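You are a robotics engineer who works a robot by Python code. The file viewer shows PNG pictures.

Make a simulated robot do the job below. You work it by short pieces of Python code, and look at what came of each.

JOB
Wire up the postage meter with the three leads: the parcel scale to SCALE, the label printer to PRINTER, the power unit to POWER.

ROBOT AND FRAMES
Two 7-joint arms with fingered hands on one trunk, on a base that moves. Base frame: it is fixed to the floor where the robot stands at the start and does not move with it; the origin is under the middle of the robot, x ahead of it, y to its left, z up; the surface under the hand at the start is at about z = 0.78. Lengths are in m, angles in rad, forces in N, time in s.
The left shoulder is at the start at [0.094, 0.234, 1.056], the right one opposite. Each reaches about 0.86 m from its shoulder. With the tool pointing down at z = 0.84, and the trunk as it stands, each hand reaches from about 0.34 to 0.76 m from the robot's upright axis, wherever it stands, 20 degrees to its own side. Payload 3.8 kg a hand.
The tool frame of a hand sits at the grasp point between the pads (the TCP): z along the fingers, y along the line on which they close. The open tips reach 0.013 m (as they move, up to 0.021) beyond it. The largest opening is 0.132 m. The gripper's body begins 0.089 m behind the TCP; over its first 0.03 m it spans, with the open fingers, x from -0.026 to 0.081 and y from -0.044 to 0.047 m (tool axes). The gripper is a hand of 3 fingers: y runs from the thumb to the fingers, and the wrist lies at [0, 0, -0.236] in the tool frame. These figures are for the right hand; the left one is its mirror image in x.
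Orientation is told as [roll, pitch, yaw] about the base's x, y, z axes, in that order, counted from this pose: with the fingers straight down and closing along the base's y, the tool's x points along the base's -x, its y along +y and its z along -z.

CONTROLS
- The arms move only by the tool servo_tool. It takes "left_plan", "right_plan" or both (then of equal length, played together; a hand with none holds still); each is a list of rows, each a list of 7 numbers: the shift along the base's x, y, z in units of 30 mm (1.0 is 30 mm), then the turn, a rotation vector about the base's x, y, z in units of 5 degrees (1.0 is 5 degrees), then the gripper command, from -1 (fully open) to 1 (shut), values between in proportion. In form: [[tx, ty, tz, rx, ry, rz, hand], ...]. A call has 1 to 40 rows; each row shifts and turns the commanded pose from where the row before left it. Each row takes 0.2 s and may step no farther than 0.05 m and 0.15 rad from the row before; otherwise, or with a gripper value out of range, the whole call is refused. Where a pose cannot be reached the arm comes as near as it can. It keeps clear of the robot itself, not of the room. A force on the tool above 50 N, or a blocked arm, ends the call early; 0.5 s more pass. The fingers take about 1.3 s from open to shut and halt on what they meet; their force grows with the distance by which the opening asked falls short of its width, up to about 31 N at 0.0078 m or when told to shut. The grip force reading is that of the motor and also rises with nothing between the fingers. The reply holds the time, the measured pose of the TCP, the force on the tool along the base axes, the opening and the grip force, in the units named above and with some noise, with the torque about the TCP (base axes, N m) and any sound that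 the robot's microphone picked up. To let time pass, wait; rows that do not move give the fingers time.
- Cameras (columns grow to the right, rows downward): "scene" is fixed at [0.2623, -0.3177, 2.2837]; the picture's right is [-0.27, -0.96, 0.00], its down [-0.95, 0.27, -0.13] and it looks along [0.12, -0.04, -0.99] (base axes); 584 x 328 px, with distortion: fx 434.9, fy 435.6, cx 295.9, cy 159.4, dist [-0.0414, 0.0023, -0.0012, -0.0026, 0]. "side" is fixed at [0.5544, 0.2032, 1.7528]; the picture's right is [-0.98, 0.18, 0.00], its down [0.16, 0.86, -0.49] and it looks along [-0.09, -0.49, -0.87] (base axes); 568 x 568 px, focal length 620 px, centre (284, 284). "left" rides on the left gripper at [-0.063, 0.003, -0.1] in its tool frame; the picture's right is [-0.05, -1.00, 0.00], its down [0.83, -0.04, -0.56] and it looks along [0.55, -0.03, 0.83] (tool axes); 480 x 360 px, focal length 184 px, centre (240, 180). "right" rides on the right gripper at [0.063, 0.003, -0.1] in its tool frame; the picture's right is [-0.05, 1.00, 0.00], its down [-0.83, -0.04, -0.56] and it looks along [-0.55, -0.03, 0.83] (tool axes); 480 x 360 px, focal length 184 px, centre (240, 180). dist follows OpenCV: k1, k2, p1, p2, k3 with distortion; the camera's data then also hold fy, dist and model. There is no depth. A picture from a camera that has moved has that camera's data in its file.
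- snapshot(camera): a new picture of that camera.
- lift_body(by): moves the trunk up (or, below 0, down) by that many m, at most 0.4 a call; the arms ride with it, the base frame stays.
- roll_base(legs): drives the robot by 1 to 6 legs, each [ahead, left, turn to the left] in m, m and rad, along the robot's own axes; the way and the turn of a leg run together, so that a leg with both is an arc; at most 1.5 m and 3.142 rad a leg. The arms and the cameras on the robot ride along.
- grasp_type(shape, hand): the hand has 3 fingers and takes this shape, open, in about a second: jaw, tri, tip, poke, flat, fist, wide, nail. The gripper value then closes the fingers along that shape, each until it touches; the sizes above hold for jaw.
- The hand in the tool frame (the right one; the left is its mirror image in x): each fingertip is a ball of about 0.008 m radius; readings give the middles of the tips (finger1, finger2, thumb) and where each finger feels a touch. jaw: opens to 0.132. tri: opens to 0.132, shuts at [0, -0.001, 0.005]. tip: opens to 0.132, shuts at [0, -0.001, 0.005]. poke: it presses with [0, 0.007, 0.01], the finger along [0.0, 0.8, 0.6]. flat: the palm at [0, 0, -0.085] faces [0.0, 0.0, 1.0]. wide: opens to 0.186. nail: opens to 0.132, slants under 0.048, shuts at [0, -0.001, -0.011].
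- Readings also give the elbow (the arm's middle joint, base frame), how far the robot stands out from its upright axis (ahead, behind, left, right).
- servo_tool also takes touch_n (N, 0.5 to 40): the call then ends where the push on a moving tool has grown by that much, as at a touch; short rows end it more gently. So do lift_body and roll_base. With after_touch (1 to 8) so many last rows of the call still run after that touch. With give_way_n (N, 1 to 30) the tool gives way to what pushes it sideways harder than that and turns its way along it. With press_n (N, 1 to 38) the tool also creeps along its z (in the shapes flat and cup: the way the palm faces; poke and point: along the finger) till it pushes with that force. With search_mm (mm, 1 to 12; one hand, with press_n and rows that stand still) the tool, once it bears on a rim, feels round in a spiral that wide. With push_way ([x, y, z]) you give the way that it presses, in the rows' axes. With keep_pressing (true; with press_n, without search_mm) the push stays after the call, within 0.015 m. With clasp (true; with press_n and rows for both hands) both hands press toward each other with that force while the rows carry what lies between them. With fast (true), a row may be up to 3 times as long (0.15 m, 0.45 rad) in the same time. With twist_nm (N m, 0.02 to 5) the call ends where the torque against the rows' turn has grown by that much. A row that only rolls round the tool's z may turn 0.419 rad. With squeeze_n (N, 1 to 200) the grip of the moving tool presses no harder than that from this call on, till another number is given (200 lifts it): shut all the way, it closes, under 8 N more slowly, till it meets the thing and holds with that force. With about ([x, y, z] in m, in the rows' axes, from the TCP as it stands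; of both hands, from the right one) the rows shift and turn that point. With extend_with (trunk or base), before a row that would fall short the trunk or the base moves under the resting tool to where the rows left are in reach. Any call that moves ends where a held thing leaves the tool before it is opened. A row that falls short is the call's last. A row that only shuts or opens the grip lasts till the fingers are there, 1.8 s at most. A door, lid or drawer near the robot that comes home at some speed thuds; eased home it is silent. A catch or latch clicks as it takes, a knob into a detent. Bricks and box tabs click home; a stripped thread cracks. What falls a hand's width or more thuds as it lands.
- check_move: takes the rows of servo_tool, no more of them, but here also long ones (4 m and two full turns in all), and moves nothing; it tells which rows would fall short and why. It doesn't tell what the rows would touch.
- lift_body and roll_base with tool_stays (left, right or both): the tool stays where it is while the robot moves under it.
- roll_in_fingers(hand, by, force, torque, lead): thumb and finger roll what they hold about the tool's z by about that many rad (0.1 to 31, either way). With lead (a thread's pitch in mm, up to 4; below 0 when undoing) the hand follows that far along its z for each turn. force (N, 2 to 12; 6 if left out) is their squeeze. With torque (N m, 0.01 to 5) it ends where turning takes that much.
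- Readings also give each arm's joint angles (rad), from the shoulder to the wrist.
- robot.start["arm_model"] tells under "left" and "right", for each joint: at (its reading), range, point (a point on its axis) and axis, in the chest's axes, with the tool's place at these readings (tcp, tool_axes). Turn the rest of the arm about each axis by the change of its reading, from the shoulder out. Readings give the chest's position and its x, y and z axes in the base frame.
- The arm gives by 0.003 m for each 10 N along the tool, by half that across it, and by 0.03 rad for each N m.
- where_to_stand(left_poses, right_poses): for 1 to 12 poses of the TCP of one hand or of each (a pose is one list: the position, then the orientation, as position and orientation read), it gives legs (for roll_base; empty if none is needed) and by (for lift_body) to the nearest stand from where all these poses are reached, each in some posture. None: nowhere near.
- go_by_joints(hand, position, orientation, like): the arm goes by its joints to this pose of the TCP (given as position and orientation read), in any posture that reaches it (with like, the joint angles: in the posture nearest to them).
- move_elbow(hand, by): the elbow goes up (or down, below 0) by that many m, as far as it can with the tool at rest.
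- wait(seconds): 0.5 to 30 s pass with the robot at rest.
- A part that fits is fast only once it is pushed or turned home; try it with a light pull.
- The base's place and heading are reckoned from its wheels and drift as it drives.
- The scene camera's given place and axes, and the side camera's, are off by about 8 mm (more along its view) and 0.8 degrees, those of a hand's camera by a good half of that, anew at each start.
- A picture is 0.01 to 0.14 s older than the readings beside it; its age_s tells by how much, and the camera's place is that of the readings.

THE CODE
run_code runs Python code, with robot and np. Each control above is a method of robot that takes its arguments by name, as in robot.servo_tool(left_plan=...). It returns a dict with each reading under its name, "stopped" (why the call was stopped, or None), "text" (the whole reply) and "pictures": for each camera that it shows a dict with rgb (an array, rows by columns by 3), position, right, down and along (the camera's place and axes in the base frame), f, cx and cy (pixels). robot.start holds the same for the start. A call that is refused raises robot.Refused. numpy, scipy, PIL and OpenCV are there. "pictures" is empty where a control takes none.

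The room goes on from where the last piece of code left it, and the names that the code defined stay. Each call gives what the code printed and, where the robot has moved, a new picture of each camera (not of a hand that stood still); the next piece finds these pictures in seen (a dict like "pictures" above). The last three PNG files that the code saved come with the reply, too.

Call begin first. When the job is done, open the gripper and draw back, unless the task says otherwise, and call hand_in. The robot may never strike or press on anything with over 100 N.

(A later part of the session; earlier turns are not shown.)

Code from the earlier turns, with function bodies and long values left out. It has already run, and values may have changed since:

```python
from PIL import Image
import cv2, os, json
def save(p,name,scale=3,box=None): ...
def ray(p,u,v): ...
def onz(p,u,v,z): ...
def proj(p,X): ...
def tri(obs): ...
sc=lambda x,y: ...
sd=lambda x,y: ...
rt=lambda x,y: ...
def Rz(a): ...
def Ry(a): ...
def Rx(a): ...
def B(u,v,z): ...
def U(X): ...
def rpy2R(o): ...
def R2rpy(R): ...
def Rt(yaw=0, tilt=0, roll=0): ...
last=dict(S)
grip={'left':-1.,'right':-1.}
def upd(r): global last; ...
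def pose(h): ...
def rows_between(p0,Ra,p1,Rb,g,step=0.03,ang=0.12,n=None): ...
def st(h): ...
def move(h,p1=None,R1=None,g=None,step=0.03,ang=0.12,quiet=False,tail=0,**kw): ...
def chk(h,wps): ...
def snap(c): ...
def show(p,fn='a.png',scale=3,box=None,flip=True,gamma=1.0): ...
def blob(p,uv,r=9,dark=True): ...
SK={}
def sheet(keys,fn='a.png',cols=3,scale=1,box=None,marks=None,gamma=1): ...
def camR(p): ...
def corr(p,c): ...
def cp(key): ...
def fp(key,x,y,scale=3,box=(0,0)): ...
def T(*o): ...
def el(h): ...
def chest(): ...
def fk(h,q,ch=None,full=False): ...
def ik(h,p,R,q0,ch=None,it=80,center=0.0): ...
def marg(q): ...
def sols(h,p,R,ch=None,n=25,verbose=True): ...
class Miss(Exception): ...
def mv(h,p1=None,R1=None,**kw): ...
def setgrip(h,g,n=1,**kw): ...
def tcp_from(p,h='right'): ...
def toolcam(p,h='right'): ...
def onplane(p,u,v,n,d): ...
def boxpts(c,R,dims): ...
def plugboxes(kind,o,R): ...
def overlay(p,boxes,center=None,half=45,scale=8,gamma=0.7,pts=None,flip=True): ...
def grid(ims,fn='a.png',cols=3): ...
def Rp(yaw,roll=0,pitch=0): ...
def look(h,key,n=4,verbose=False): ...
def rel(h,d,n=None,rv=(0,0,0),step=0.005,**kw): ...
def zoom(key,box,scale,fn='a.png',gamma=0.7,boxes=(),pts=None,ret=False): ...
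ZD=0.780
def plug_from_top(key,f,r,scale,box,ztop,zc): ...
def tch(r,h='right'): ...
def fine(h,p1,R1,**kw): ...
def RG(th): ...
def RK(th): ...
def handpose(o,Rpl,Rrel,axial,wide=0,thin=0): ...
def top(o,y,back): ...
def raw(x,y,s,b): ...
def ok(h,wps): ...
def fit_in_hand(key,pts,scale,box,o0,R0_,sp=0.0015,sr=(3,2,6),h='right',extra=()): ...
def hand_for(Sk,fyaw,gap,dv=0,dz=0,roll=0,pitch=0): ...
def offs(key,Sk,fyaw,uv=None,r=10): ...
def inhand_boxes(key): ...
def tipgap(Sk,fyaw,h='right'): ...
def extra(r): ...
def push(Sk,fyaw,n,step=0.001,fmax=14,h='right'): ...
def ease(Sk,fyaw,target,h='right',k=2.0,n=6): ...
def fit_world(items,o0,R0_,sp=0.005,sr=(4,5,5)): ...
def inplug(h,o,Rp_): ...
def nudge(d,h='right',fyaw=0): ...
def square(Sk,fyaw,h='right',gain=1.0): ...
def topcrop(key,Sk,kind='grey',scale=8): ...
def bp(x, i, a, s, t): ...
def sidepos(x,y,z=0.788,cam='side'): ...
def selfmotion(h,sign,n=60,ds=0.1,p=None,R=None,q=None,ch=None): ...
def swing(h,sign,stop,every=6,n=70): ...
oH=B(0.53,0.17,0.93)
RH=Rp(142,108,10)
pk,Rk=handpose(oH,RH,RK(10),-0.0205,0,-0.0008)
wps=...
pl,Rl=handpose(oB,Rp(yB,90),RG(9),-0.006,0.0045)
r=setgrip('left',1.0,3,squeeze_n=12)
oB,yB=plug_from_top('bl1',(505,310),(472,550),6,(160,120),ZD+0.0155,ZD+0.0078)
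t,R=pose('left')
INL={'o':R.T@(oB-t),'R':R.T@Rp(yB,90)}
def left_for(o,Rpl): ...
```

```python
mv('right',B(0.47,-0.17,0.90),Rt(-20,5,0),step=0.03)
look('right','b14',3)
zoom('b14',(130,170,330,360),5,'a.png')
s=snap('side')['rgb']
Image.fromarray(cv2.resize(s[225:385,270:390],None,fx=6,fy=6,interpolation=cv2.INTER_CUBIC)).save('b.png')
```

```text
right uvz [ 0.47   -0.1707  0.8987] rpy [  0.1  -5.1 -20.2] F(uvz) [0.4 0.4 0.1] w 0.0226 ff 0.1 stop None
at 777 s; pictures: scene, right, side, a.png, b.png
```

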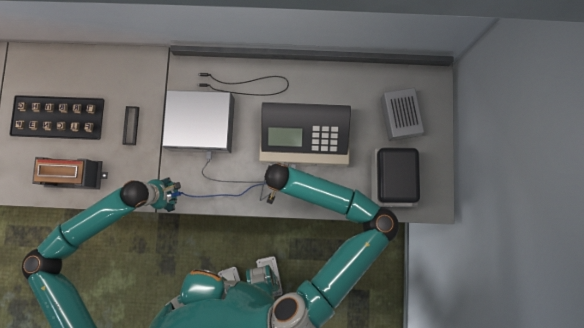

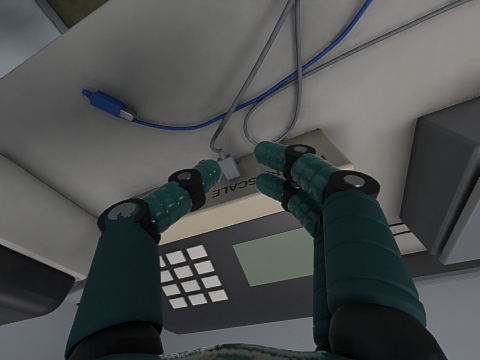

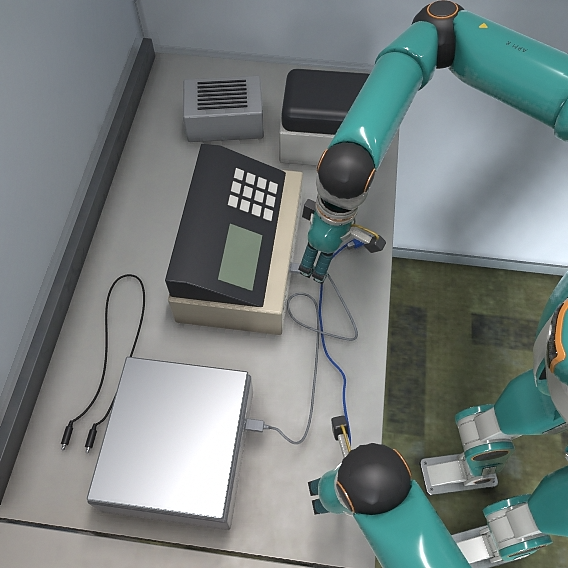

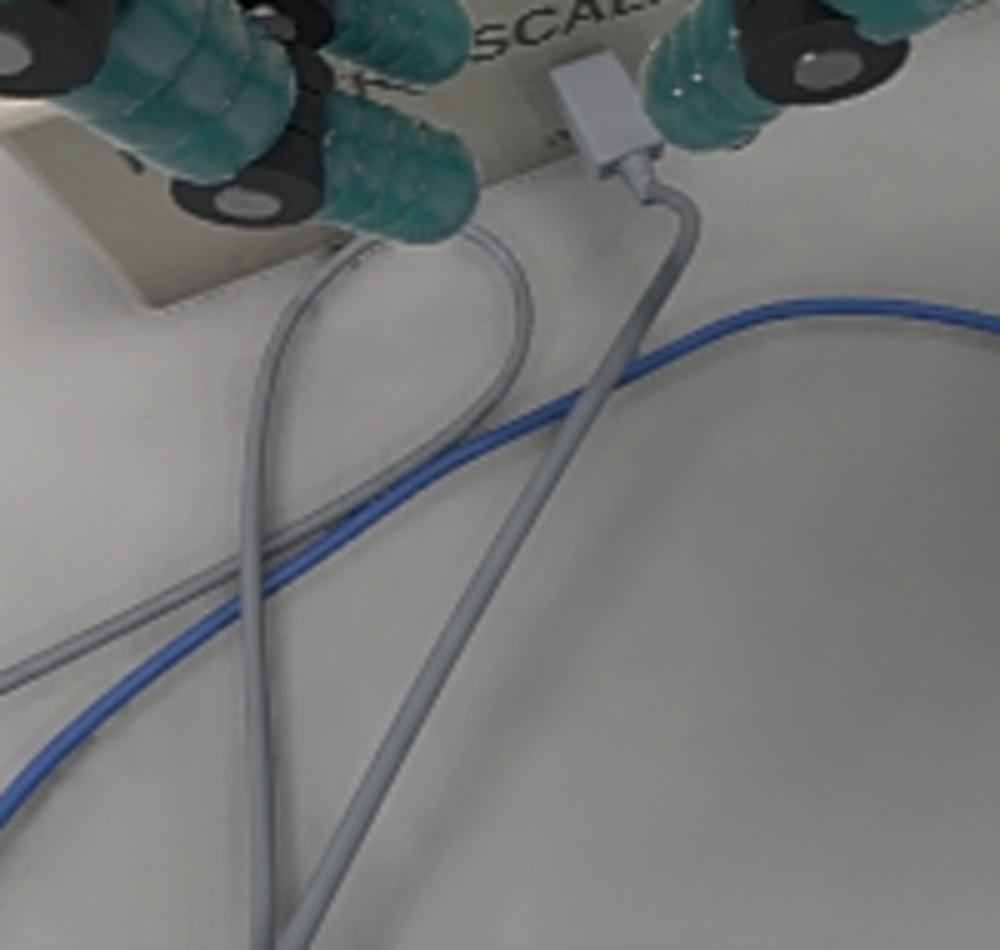

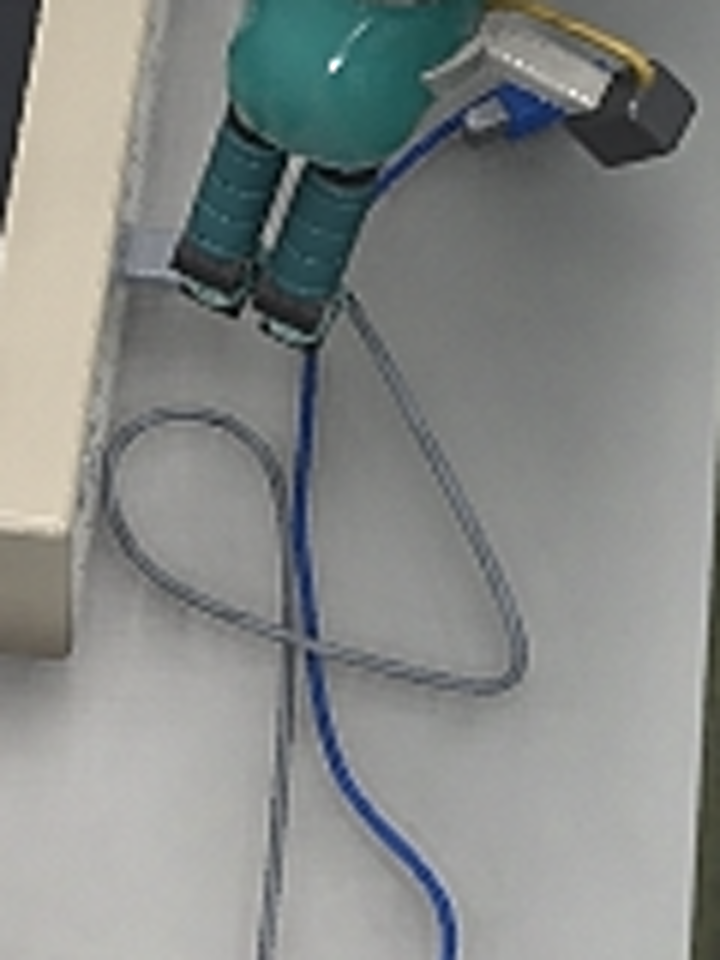

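```python
mv('right',B(0.47,-0.2,0.97),Rt(10,5,0),step=0.03)
mv('right',B(0.47,-0.2,0.97),Rt(70,5,0))
mv('left',*left_for(B(0.46,0.18,0.935),Rp(120,100,5)),step=0.012)
mv('left',*left_for(oH,RH),step=0.012); tch(last,'left'); el('left')
grip['right']=0.45
mv('right',B(0.47,0,0.95),Rt(110,5,-20)); el('right')
mv('right',pk-Rk[:,2]*0.06,Rk,step=0.015); el('right')
look('right','hb0',3); look('left','hlb0',2)
t,R=pose('left'); oP=t+R@INL['o']; RP=R@INL['R']
zoom('hb0',(160,120,320,290),6,'a.png',boxes=plugboxes('blue',oP,RP))
zoom('hlb0',(160,120,320,290),6,'b.png',boxes=plugboxes('blue',oP,RP))
```

```text
right uvz [ 0.4725 -0.1997  0.9717] rpy [-0.2 -5.  10.2] F(uvz) [ 0.8 -0.8  0.1] w 0.0226 ff 0.0 stop None
  OFF by 0.0031 0.005
right uvz [ 0.47   -0.1993  0.9684] rpy [-0.2 -5.1 69.9] F(uvz) [ 0.3 -0.1  0.8] w 0.0226 ff 0.0 stop None
left uvz [0.4636 0.1764 0.9404] rpy [-11.1 -13.5 -54.7] F(uvz) [0.3 0.1 0.7] w 0.0084 ff 8.4 stop None
  OFF by 0.0033 0.01
left uvz [0.534  0.1684 0.9411] rpy [-19.2 -17.  -31.1] F(uvz) [ 0.5 -0.4 -0.5] w 0.0084 ff 8.6 stop None
tips [[-0.0128, 0.0104, 0.0046], [0.011, 0.0116, 0.0051], [0.0001, -0.0124, 0.0038]] touch [[-0.0107, 0.004, 0.0048], [0.0085, 0.0064, 0.0046], [-0.0013, -0.0067, 0.0045]] w 0.0084 ff 8.6
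left elbow [0.2386 0.3766 1.1451] [1.473, 0.517, -1.066, 1.037, -1.426, 1.367, -1.73]
right uvz [0.4684 0.0011 0.9509] rpy [-19.9  -4.8 109.9] F(uvz) [ 0.3 -0.6  0.1] w 0.0375 ff 0.2 stop None
right elbow [ 0.3904 -0.3383  1.1275] [1.168, 0.993, -0.908, 2.15, 1.133, -1.567, -1.848]
right uvz [0.5138 0.1038 0.9555] rpy [-70.6   6.8 151.6] F(uvz) [ 0.3 -0.3 -0.3] w 0.0375 ff 0.0 stop None
right elbow [ 0.3468 -0.3816  1.0548] [0.834, 1.0, -0.976, 2.082, 0.185, -0.534, -2.262]
at 791 s; pictures: scene, right, left, side, a.png, b.png
```

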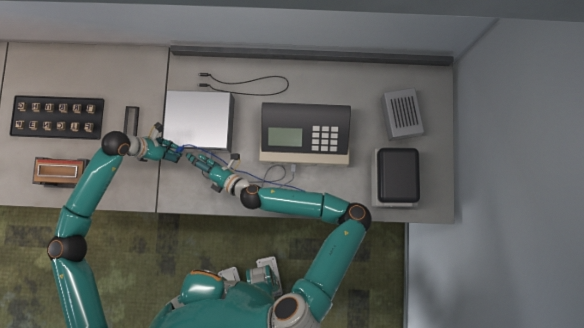

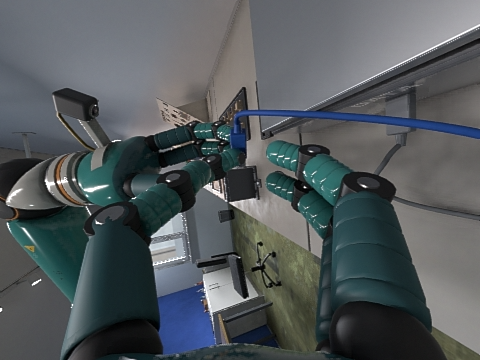

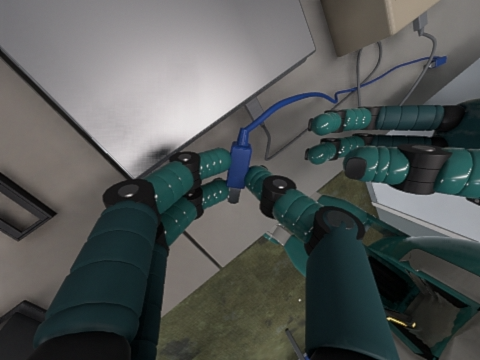

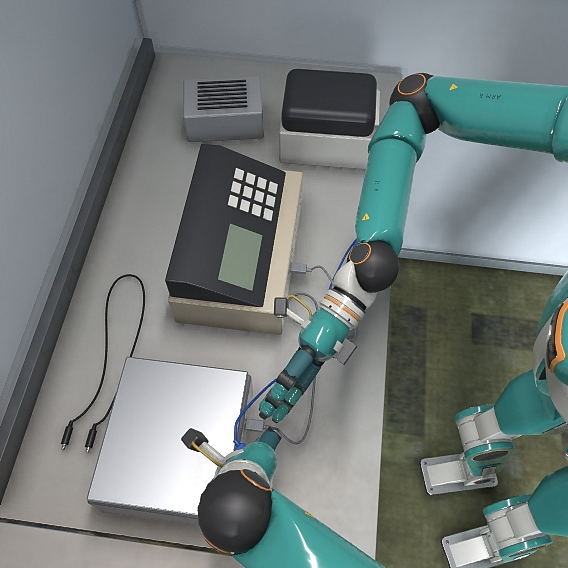

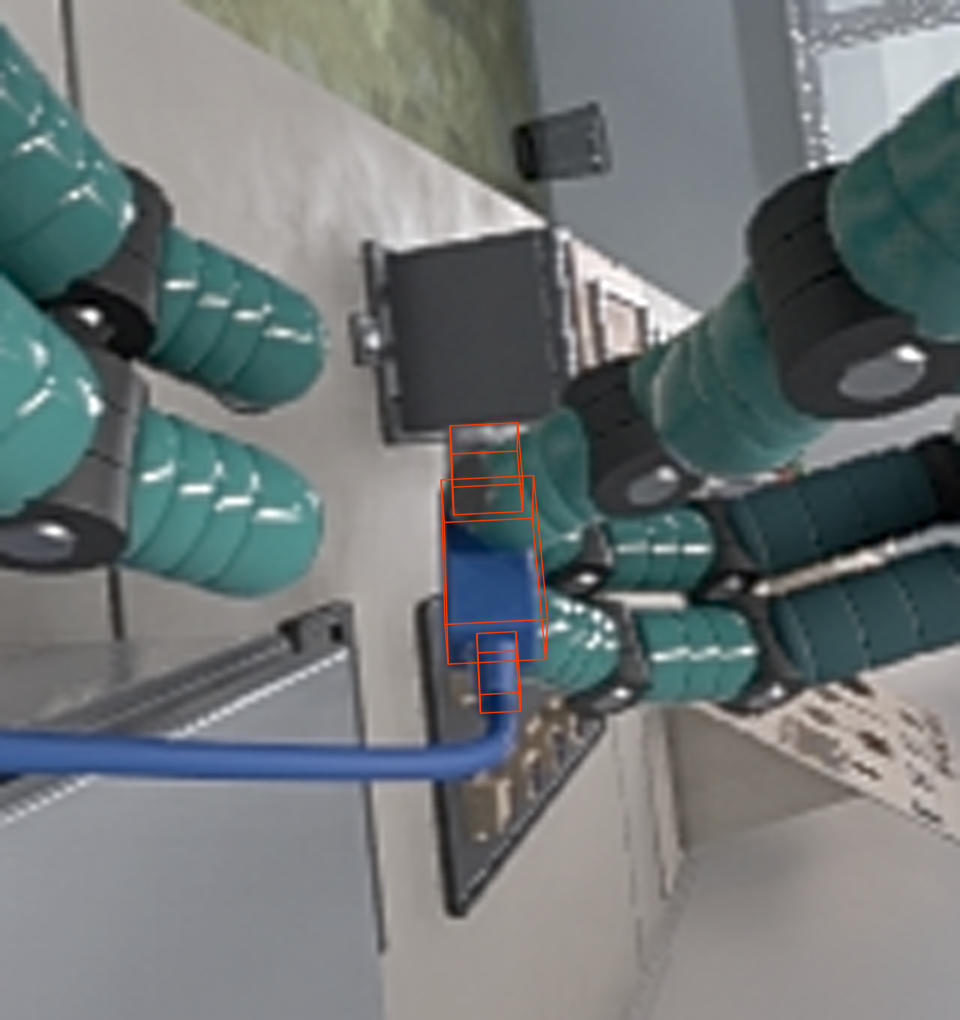

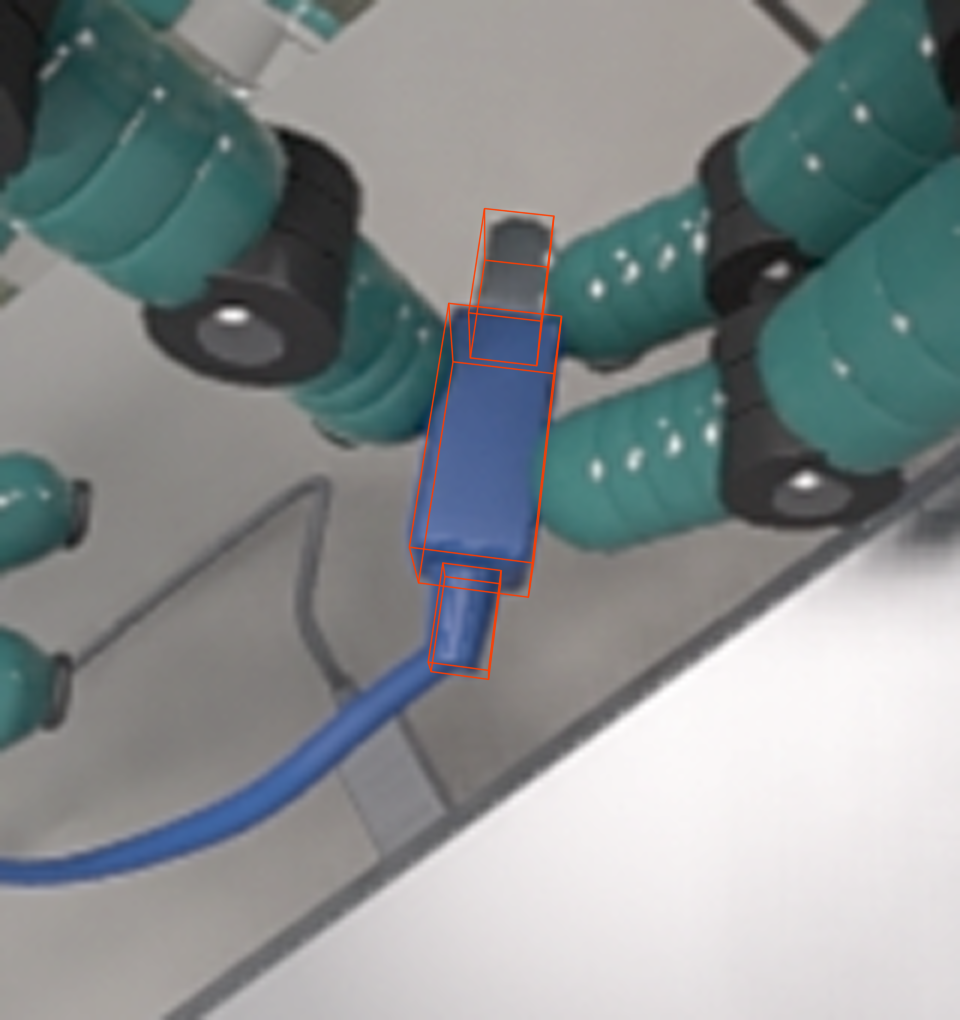

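```python
pk,Rk=handpose(oP,RP,RK(10),-0.0205,0,-0.0008)
grip['right']=0.5
mv('right',pk-Rk[:,2]*0.024,Rk,step=0.008)
look('right','hb1',3); look('left','hlb1',2)
t,R=pose('left'); oP=t+R@INL['o']; RP=R@INL['R']
zoom('hb1',(160,120,320,290),6,'a.png',boxes=plugboxes('blue',oP,RP))
zoom('hlb1',(130,120,290,290),6,'b.png',boxes=plugboxes('blue',oP,RP))
print(inplug('right',oP,RP)); print(inplug('left',oP,RP))
```

```text
right uvz [0.5313 0.1326 0.9446] rpy [-71.1   6.5 152. ] F(uvz) [-0.1  0.6  0.3] w 0.0318 ff 0.1 stop None
[array([-39.2, -23.7, -23.7]), array([-14.7, -24.3, -26.1]), array([-26.7,  26.4, -25.9])]
[array([-19.2,   5.6,  11.5]), array([ 4.3,  1.4, 11. ]), array([ -7.9,   4.4, -12.2])]
at 795 s; pictures: scene, right, side, a.png, b.png
```

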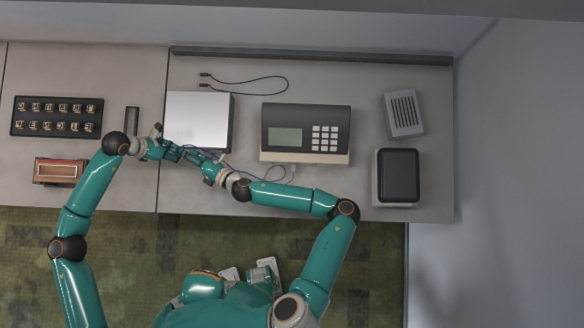

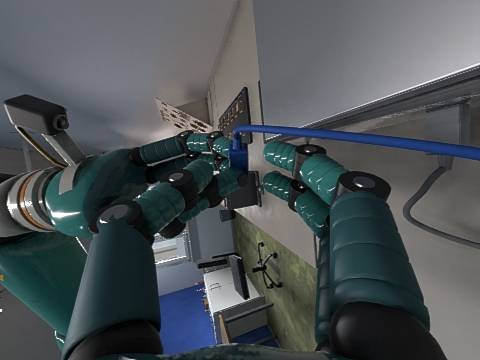

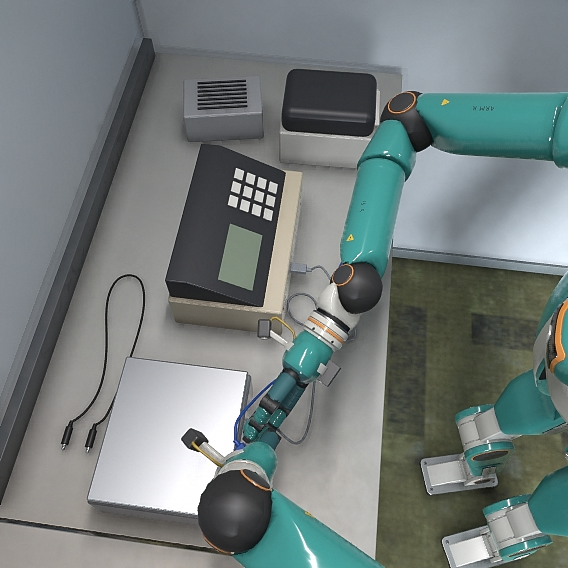

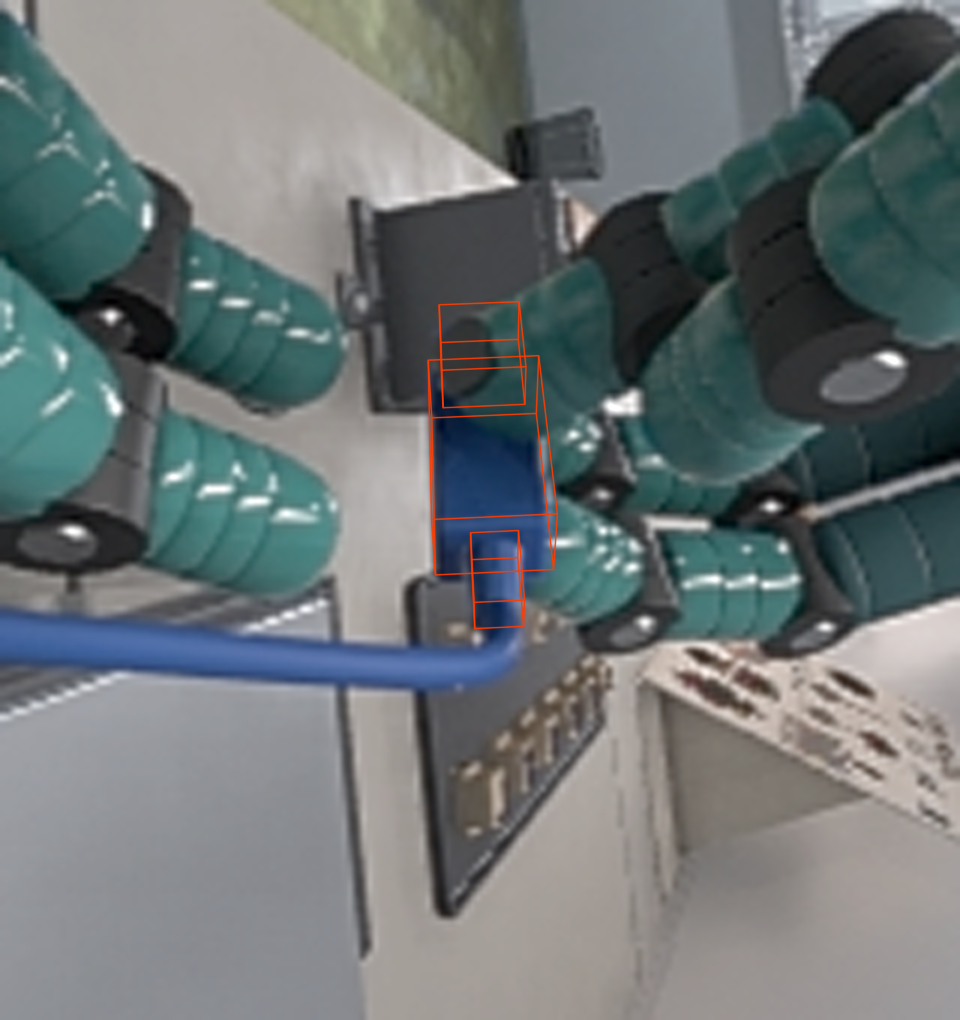

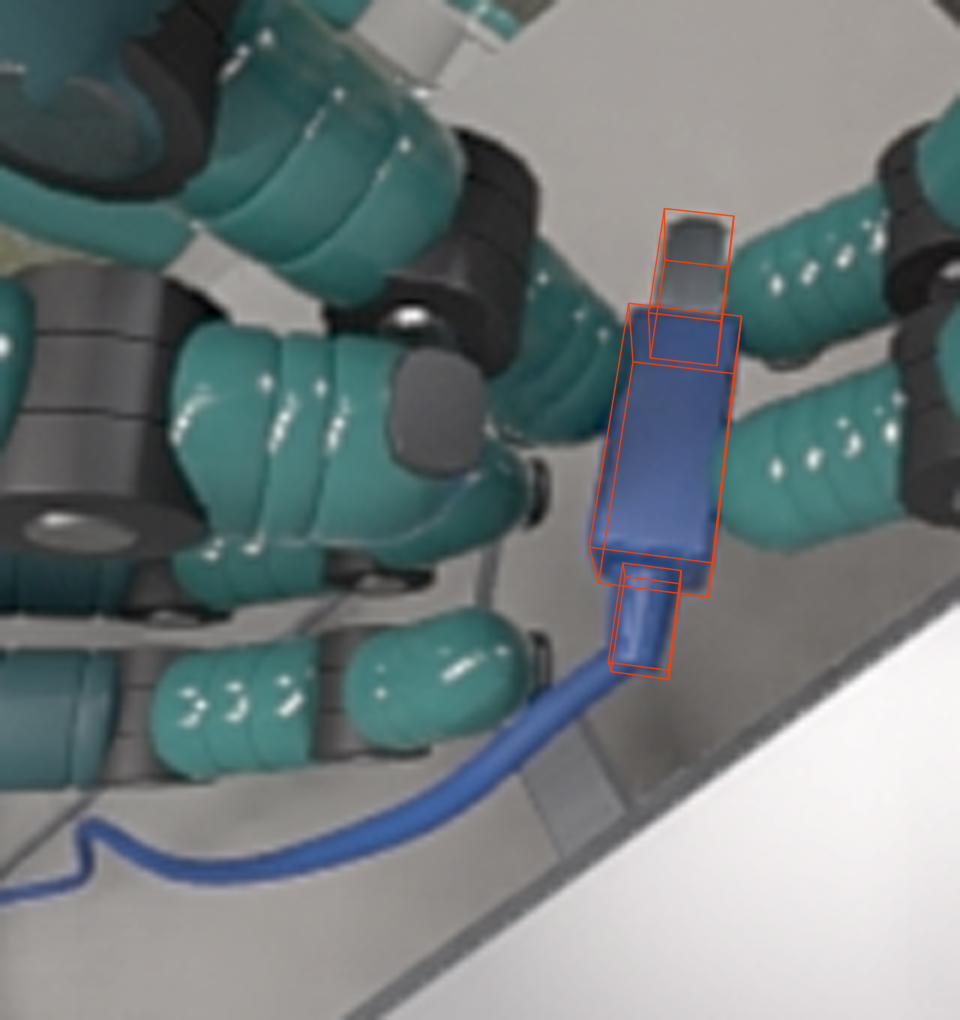

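```python
pk,Rk=handpose(oP,RP,RK(10),-0.020,0,-0.0008)
r=move('right',pk,Rk,step=0.004,touch_n=2.5); tch(r); tch(r,'left')
look('right','hb2',2); look('left','hlb2',2)
t,R=pose('left'); oP=t+R@INL['o']; RP=R@INL['R']
print(inplug('right',oP,RP)); print(inplug('left',oP,RP))
a=zoom('hb2',(170,130,310,270),6,ret=True,boxes=plugboxes('blue',oP,RP))
b=zoom('hlb2',(170,140,310,280),6,ret=True,boxes=plugboxes('blue',oP,RP))
Image.fromarray(np.hstack([a,b])).save('a.png')
```

```text
right uvz [0.5418 0.1552 0.9356] rpy [-70.9   6.6 151.5] F(uvz) [ 0.5 -0.4  0.7] w 0.0317 ff 0.1 stop None
tips [[0.0123, 0.024, 0.0039], [-0.0122, 0.0245, 0.0059], [-0.0003, -0.0262, 0.0041]] touch [None, None, [-0.0078, -0.0296, -0.0171]] w 0.0317 ff 0.1
tips [[-0.0128, 0.0104, 0.0046], [0.011, 0.0116, 0.0051], [0.0001, -0.0124, 0.0038]] touch [[-0.0112, 0.0045, 0.0054], [0.0084, 0.0062, 0.0052], [-0.0007, -0.0075, 0.0037]] w 0.0083 ff 8.3
[array([-32.1, -23.9,   1.1]), array([ -7.7, -24.4,  -1.1]), array([-19.8,  25.9,   0.5])]
[array([-19.2,   5.6,  11.5]), array([ 4.3,  1.4, 11. ]), array([ -7.9,   4.4, -12.2])]
at 799 s; pictures: scene, right, side, a.png
```

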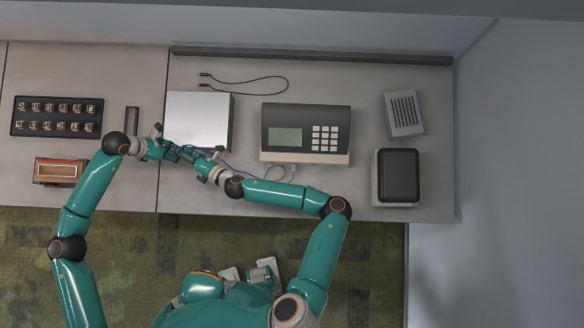

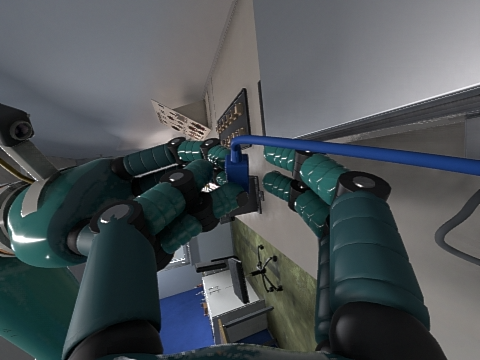

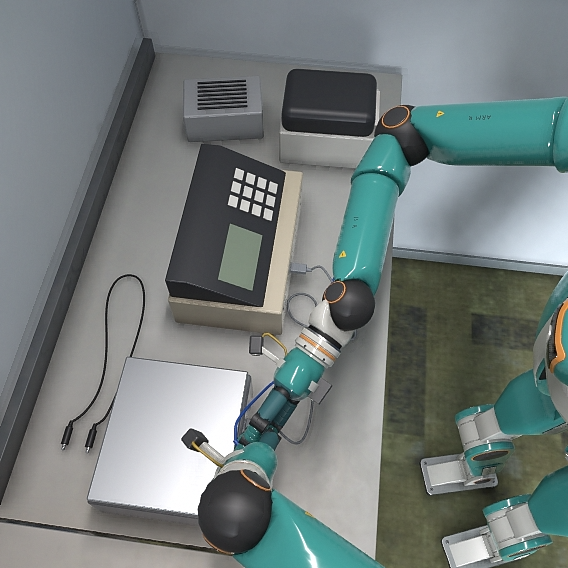

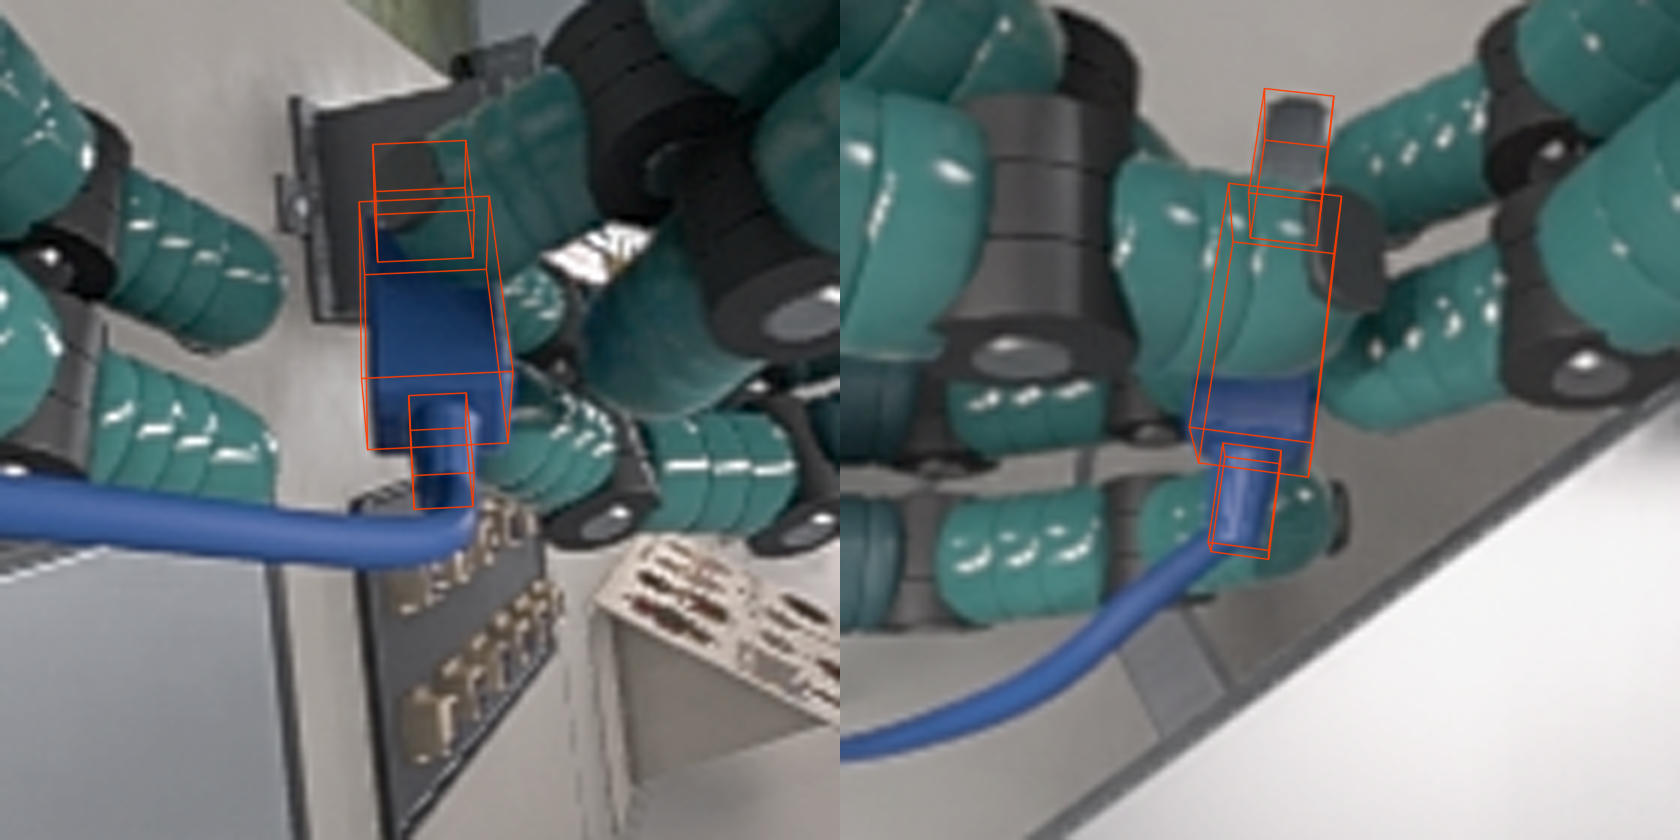

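```python
r=setgrip('right',0.7,2,squeeze_n=8); tch(r)
r=setgrip('right',1.0,3,squeeze_n=8); st('right'); tch(r); tch(r,'left')
r=setgrip('right',1.0,3,squeeze_n=14); st('right'); tch(r); tch(r,'left')
look('right','hb3',2); look('left','hlb3',2)
t,R=pose('left'); oP=t+R@INL['o']; RP=R@INL['R']
print(inplug('right',oP,RP)); print(inplug('left',oP,RP))
a=zoom('hb3',(170,130,310,270),6,ret=True,boxes=plugboxes('blue',oP,RP))
b=zoom('hlb3',(170,140,310,280),6,ret=True,boxes=plugboxes('blue',oP,RP))
Image.fromarray(np.hstack([a,b])).save('a.png')
```

```text
tips [[0.0121, 0.0182, 0.0043], [-0.012, 0.018, 0.0054], [-0.0002, -0.0196, 0.004]] touch [None, None, [-0.0085, -0.0255, -0.0156]] w 0.0188 ff 0.1
right uvz [0.5421 0.1548 0.9354] rpy [-70.6   6.4 151.5] F(uvz) [ 2.5 -0.   1.3] w 0.0101 ff 7.9 stop None
tips [[0.0119, 0.0122, 0.0043], [-0.0124, 0.0136, 0.005], [0.0001, -0.015, 0.0036]] touch [[0.0105, 0.0066, 0.0053], [-0.012, 0.0071, 0.0053], [0.0, -0.0084, 0.0039]] w 0.0101 ff 7.9
tips [[-0.0128, 0.0104, 0.0046], [0.0119, 0.0105, 0.0037], [0.0001, -0.0124, 0.0038]] touch [[-0.0111, 0.0057, 0.0041], [0.0101, 0.0052, 0.0052], [-0.0011, -0.0079, 0.0039]] w 0.0084 ff 11.8
right uvz [0.5422 0.1548 0.9354] rpy [-70.6   6.4 151.5] F(uvz) [2.8 1.1 1.7] w 0.0103 ff 14.1 stop None
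tips [[0.0121, 0.012, 0.0051], [-0.0124, 0.0136, 0.005], [-0.0004, -0.0144, 0.0039]] touch [[0.009, 0.0072, 0.005], [-0.0109, 0.0069, 0.0054], [0.0, -0.0076, 0.0042]] w 0.0103 ff 14.1
tips [[-0.0128, 0.0104, 0.0046], [0.0119, 0.0105, 0.0037], [0.0001, -0.0124, 0.0038]] touch [[-0.0108, 0.0052, 0.0047], [0.0102, 0.0062, 0.0052], [-0.0012, -0.0074, 0.0041]] w 0.0084 ff 11.5
[array([-31.7, -13.1,   2.9]), array([ -7.6, -14.6,  -1.6]), array([-19.6,  13.4,  -0.3])]
[array([-19.2,   5.6,  11.5]), array([5.3, 2.6, 9.9]), array([ -7.9,   4.4, -12.2])]
at 804 s; pictures: scene, right, side, a.png
```

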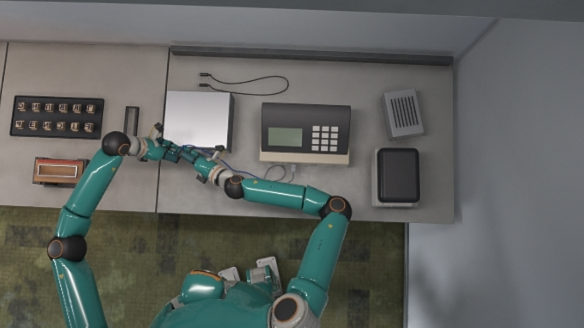

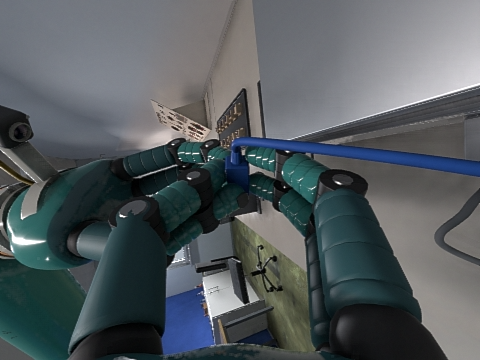

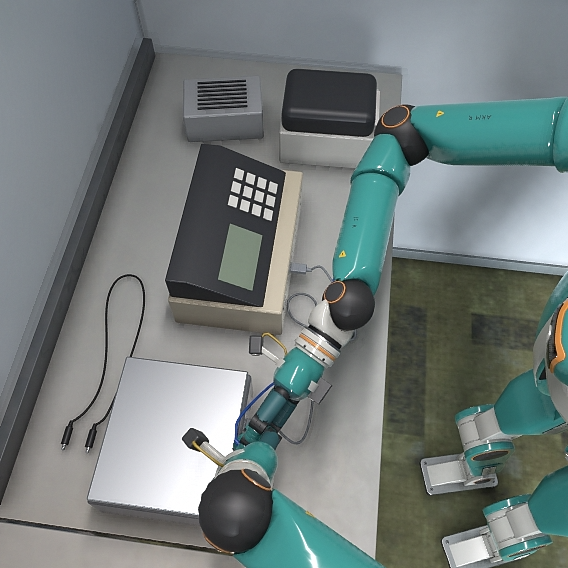

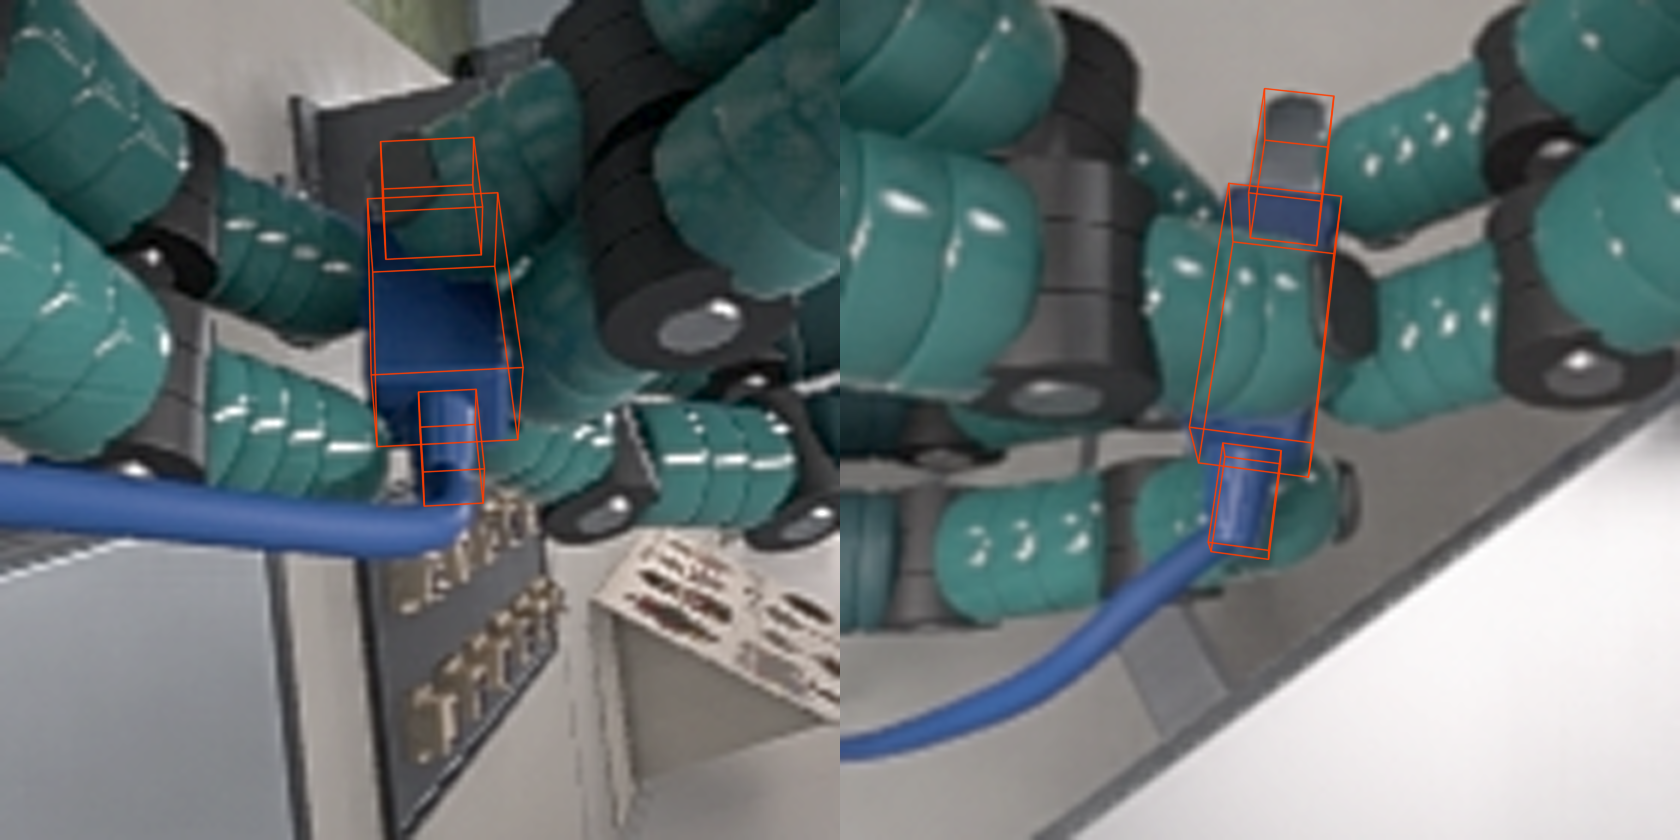

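```python
r=setgrip('left',0.70,3); st('left'); tch(r,'left'); tch(r)
t,R=pose('left')
r=move('left',t+RP[:,0]*0.035,R,step=0.004,touch_n=4); tch(r,'left'); tch(r)
look('right','hb4',3); look('left','hlb4',2)
a=zoom('hb4',(170,130,310,270),6,ret=True,boxes=plugboxes('blue',oP,RP))
b=zoom('hlb4',(170,180,310,320),6,ret=True,boxes=plugboxes('blue',oP,RP))
Image.fromarray(np.hstack([a,b])).save('a.png')
```

```text
left uvz [0.5345 0.1698 0.9405] rpy [-19.  -17.1 -31.3] F(uvz) [-0.9  1.7 -1.3] w 0.0195 ff 0.1 stop None
tips [[-0.0125, 0.0156, 0.0047], [0.0117, 0.0158, 0.0048], [-0.0001, -0.0197, 0.0036]] touch [None, None, [-0.0083, -0.0273, -0.0148]] w 0.0195 ff 0.1
tips [[0.0124, 0.0131, 0.0054], [-0.0122, 0.0117, 0.0048], [-0.0004, -0.0144, 0.0039]] touch [[0.0088, 0.0069, 0.0052], [-0.0109, 0.0074, 0.0056], [-0.0002, -0.0081, 0.004]] w 0.0103 ff 13.9
left uvz [0.5099 0.1906 0.9345] rpy [-19.  -17.1 -31.3] F(uvz) [-0.9  0.4  0.6] w 0.02 ff 0.0 stop None
tips [[-0.0122, 0.0182, 0.0048], [0.0124, 0.0178, 0.0051], [-0.0005, -0.0193, 0.0041]] touch None w 0.02 ff 0.0
tips [[0.0124, 0.0131, 0.0054], [-0.0122, 0.0117, 0.0048], [-0.0004, -0.0144, 0.0039]] touch [[0.0091, 0.007, 0.0051], [-0.0105, 0.0068, 0.0055], [0.0004, -0.0073, 0.0043]] w 0.0103 ff 13.4
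at 810 s; pictures: scene, left, side, a.png
```

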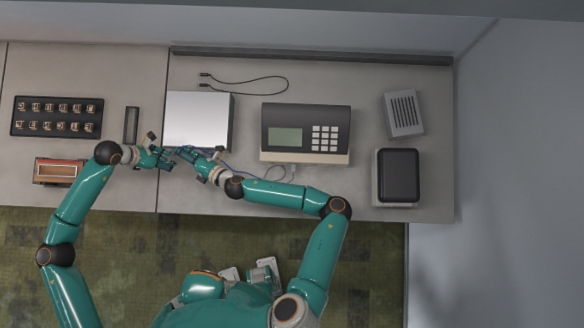

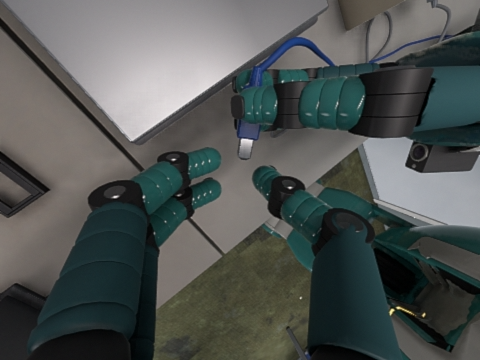

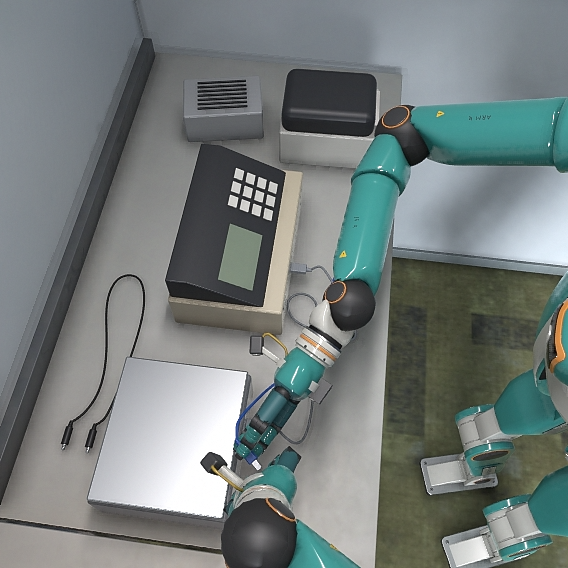

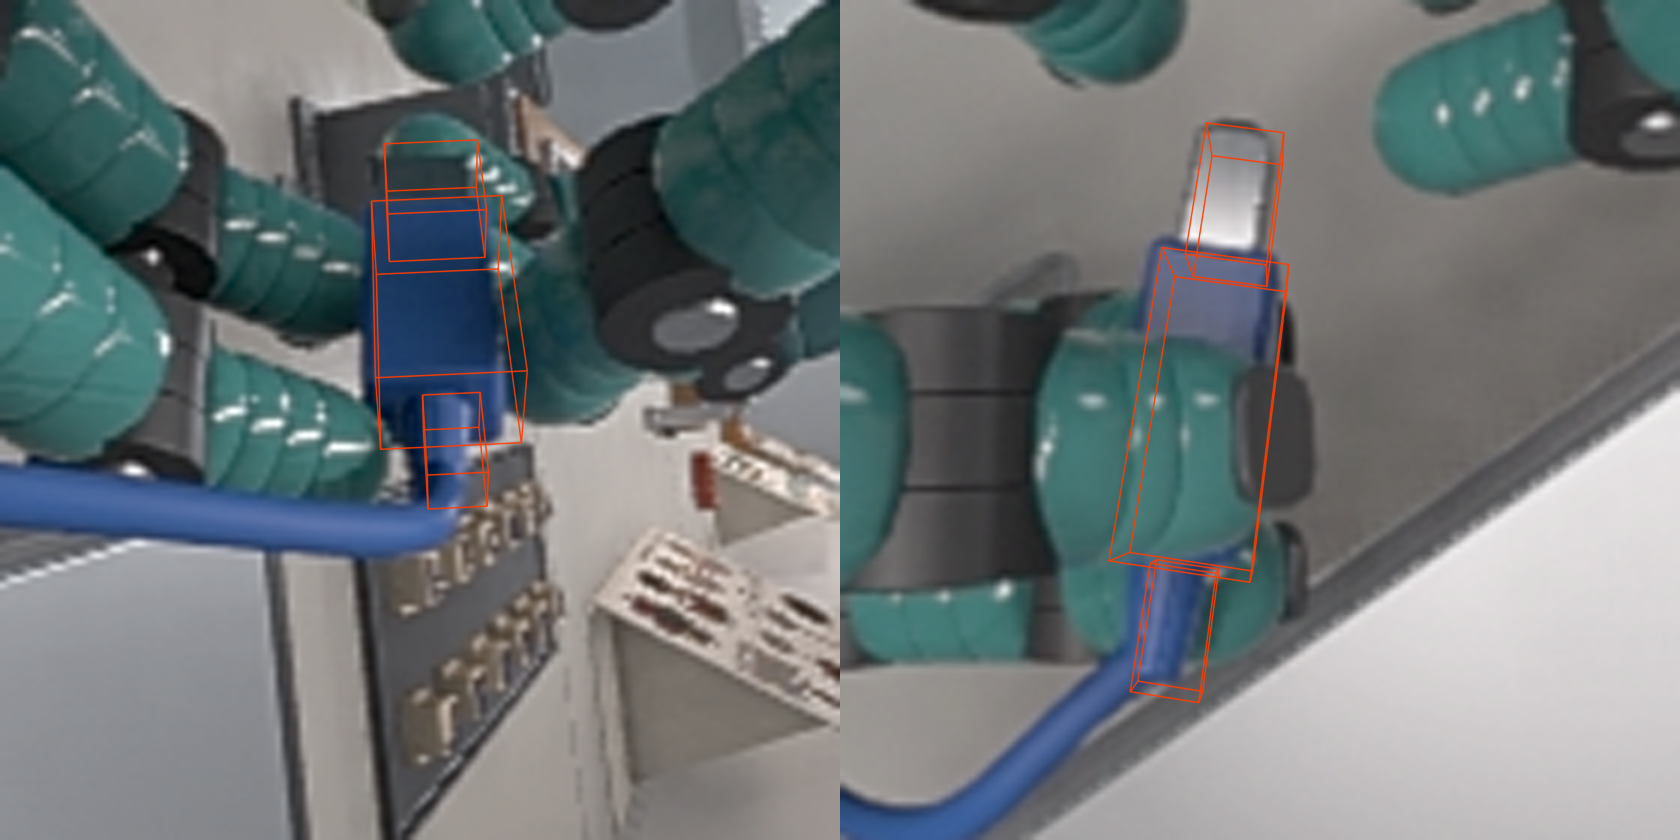

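```python
t,R=pose('right'); INH={'o':R.T@(oP-t),'R':R.T@RP,'kind':'blue'}; print(INH)
t,R=pose('left')
mv('left',t+RP[:,0]*0.03+[0,0,0.03],R,step=0.015)
mv('left',B(0.448,0.338,1.0),Rt(-50,0),step=0.03)
mv('right',B(0.50,0.11,0.93),Rt(110,10,-25),step=0.012,ang=0.08); tch(last)
for uu,zz in ((0.33,0.98),(0.35,0.98),(0.33,0.9)):
    print(uu,zz,ok('right',[(B(0.37,0.04,zz),Rt(70,0)),(B(uu,-0.12,zz),Rt(40,0)),(B(0.37,-0.26,zz),Rt(10,5)),(B(0.45,-0.2685,0.85),Rt(6,12))]))
```

```text
{'o': array([-0.0184, -0.0013,  0.0083]), 'R': array([[-0.9845,  0.0013,  0.1753],
       [-0.0022, -1.    , -0.005 ],
       [ 0.1753, -0.0053,  0.9845]]), 'kind': 'blue'}
left uvz [0.4849 0.2103 0.9589] rpy [-19.  -17.1 -31.3] F(uvz) [-0.7 -0.  -0.2] w 0.02 ff 0.1 stop None
left uvz [0.447  0.3365 1.0001] rpy [ -0.1  -0.2 -49.7] F(uvz) [-0.4  0.4  0. ] w 0.02 ff 0.1 stop None
right uvz [0.5005 0.1101 0.9321] rpy [-25.2 -10.  110.4] F(uvz) [ 0.4 -0.3 -0.1] w 0.01 ff 13.5 stop None
tips [[0.0117, 0.0124, 0.0051], [-0.0122, 0.0117, 0.0048], [-0.0004, -0.0144, 0.0039]] touch [[0.0095, 0.007, 0.005], [-0.0108, 0.0071, 0.0049], [-0.001, -0.0078, 0.0042]] w 0.01 ff 13.5
0.33 0.98 every row is in reach
0.35 0.98 every row is in reach
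0.33 0.9 every row is in reach
at 816 s; pictures: scene, right, left, side
```

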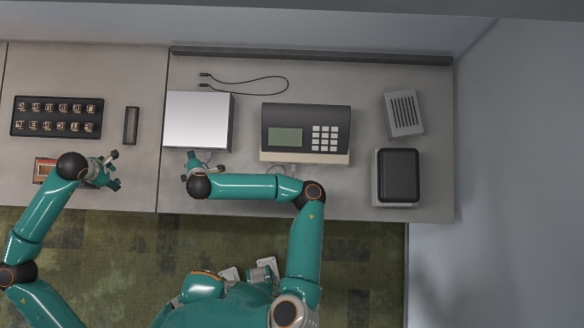

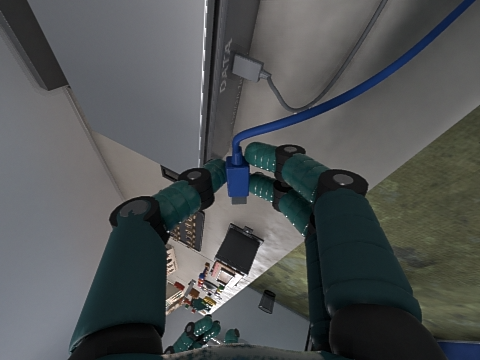

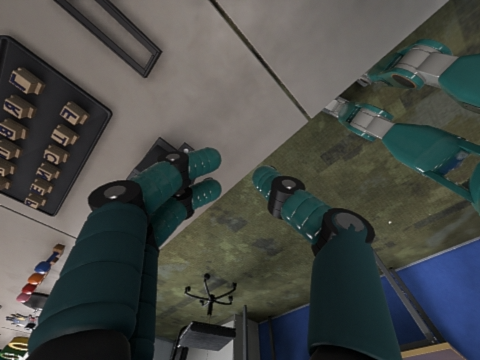

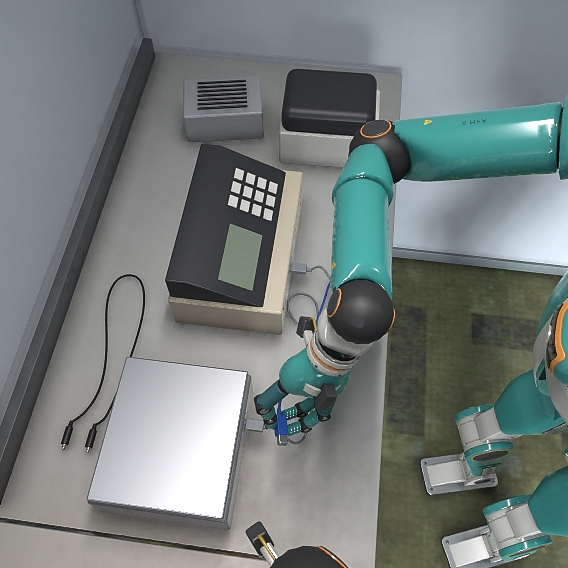

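```python
mv('right',B(0.38,0.05,0.98),Rt(75,0),step=0.015,ang=0.08)
mv('right',B(0.36,-0.06,1.04),Rt(50,0),step=0.012,ang=0.08); tch(last); el('right')
```

```text
right uvz [0.3784 0.051  0.9802] rpy [ 0.   0.4 75. ] F(uvz) [-0.1 -0.9 -0.6] w 0.01 ff 13.8 stop None
right uvz [ 0.3605 -0.0618  1.0397] rpy [-0.1 -0.1 50.1] F(uvz) [ 0.6 -0.1 -0.3] w 0.0101 ff 13.9 stop None
tips [[0.0117, 0.012, 0.0038], [-0.0122, 0.0117, 0.0048], [-0.0004, -0.0144, 0.0039]] touch [[0.0089, 0.007, 0.0047], [-0.0108, 0.0074, 0.0052], [-0.0005, -0.0081, 0.0037]] w 0.0101 ff 13.9
right elbow [ 0.3952 -0.3562  1.2222] [1.464, 1.157, -0.925, 2.278, 1.792, -1.728, -0.667]
at 821 s; pictures: scene, right, side
```

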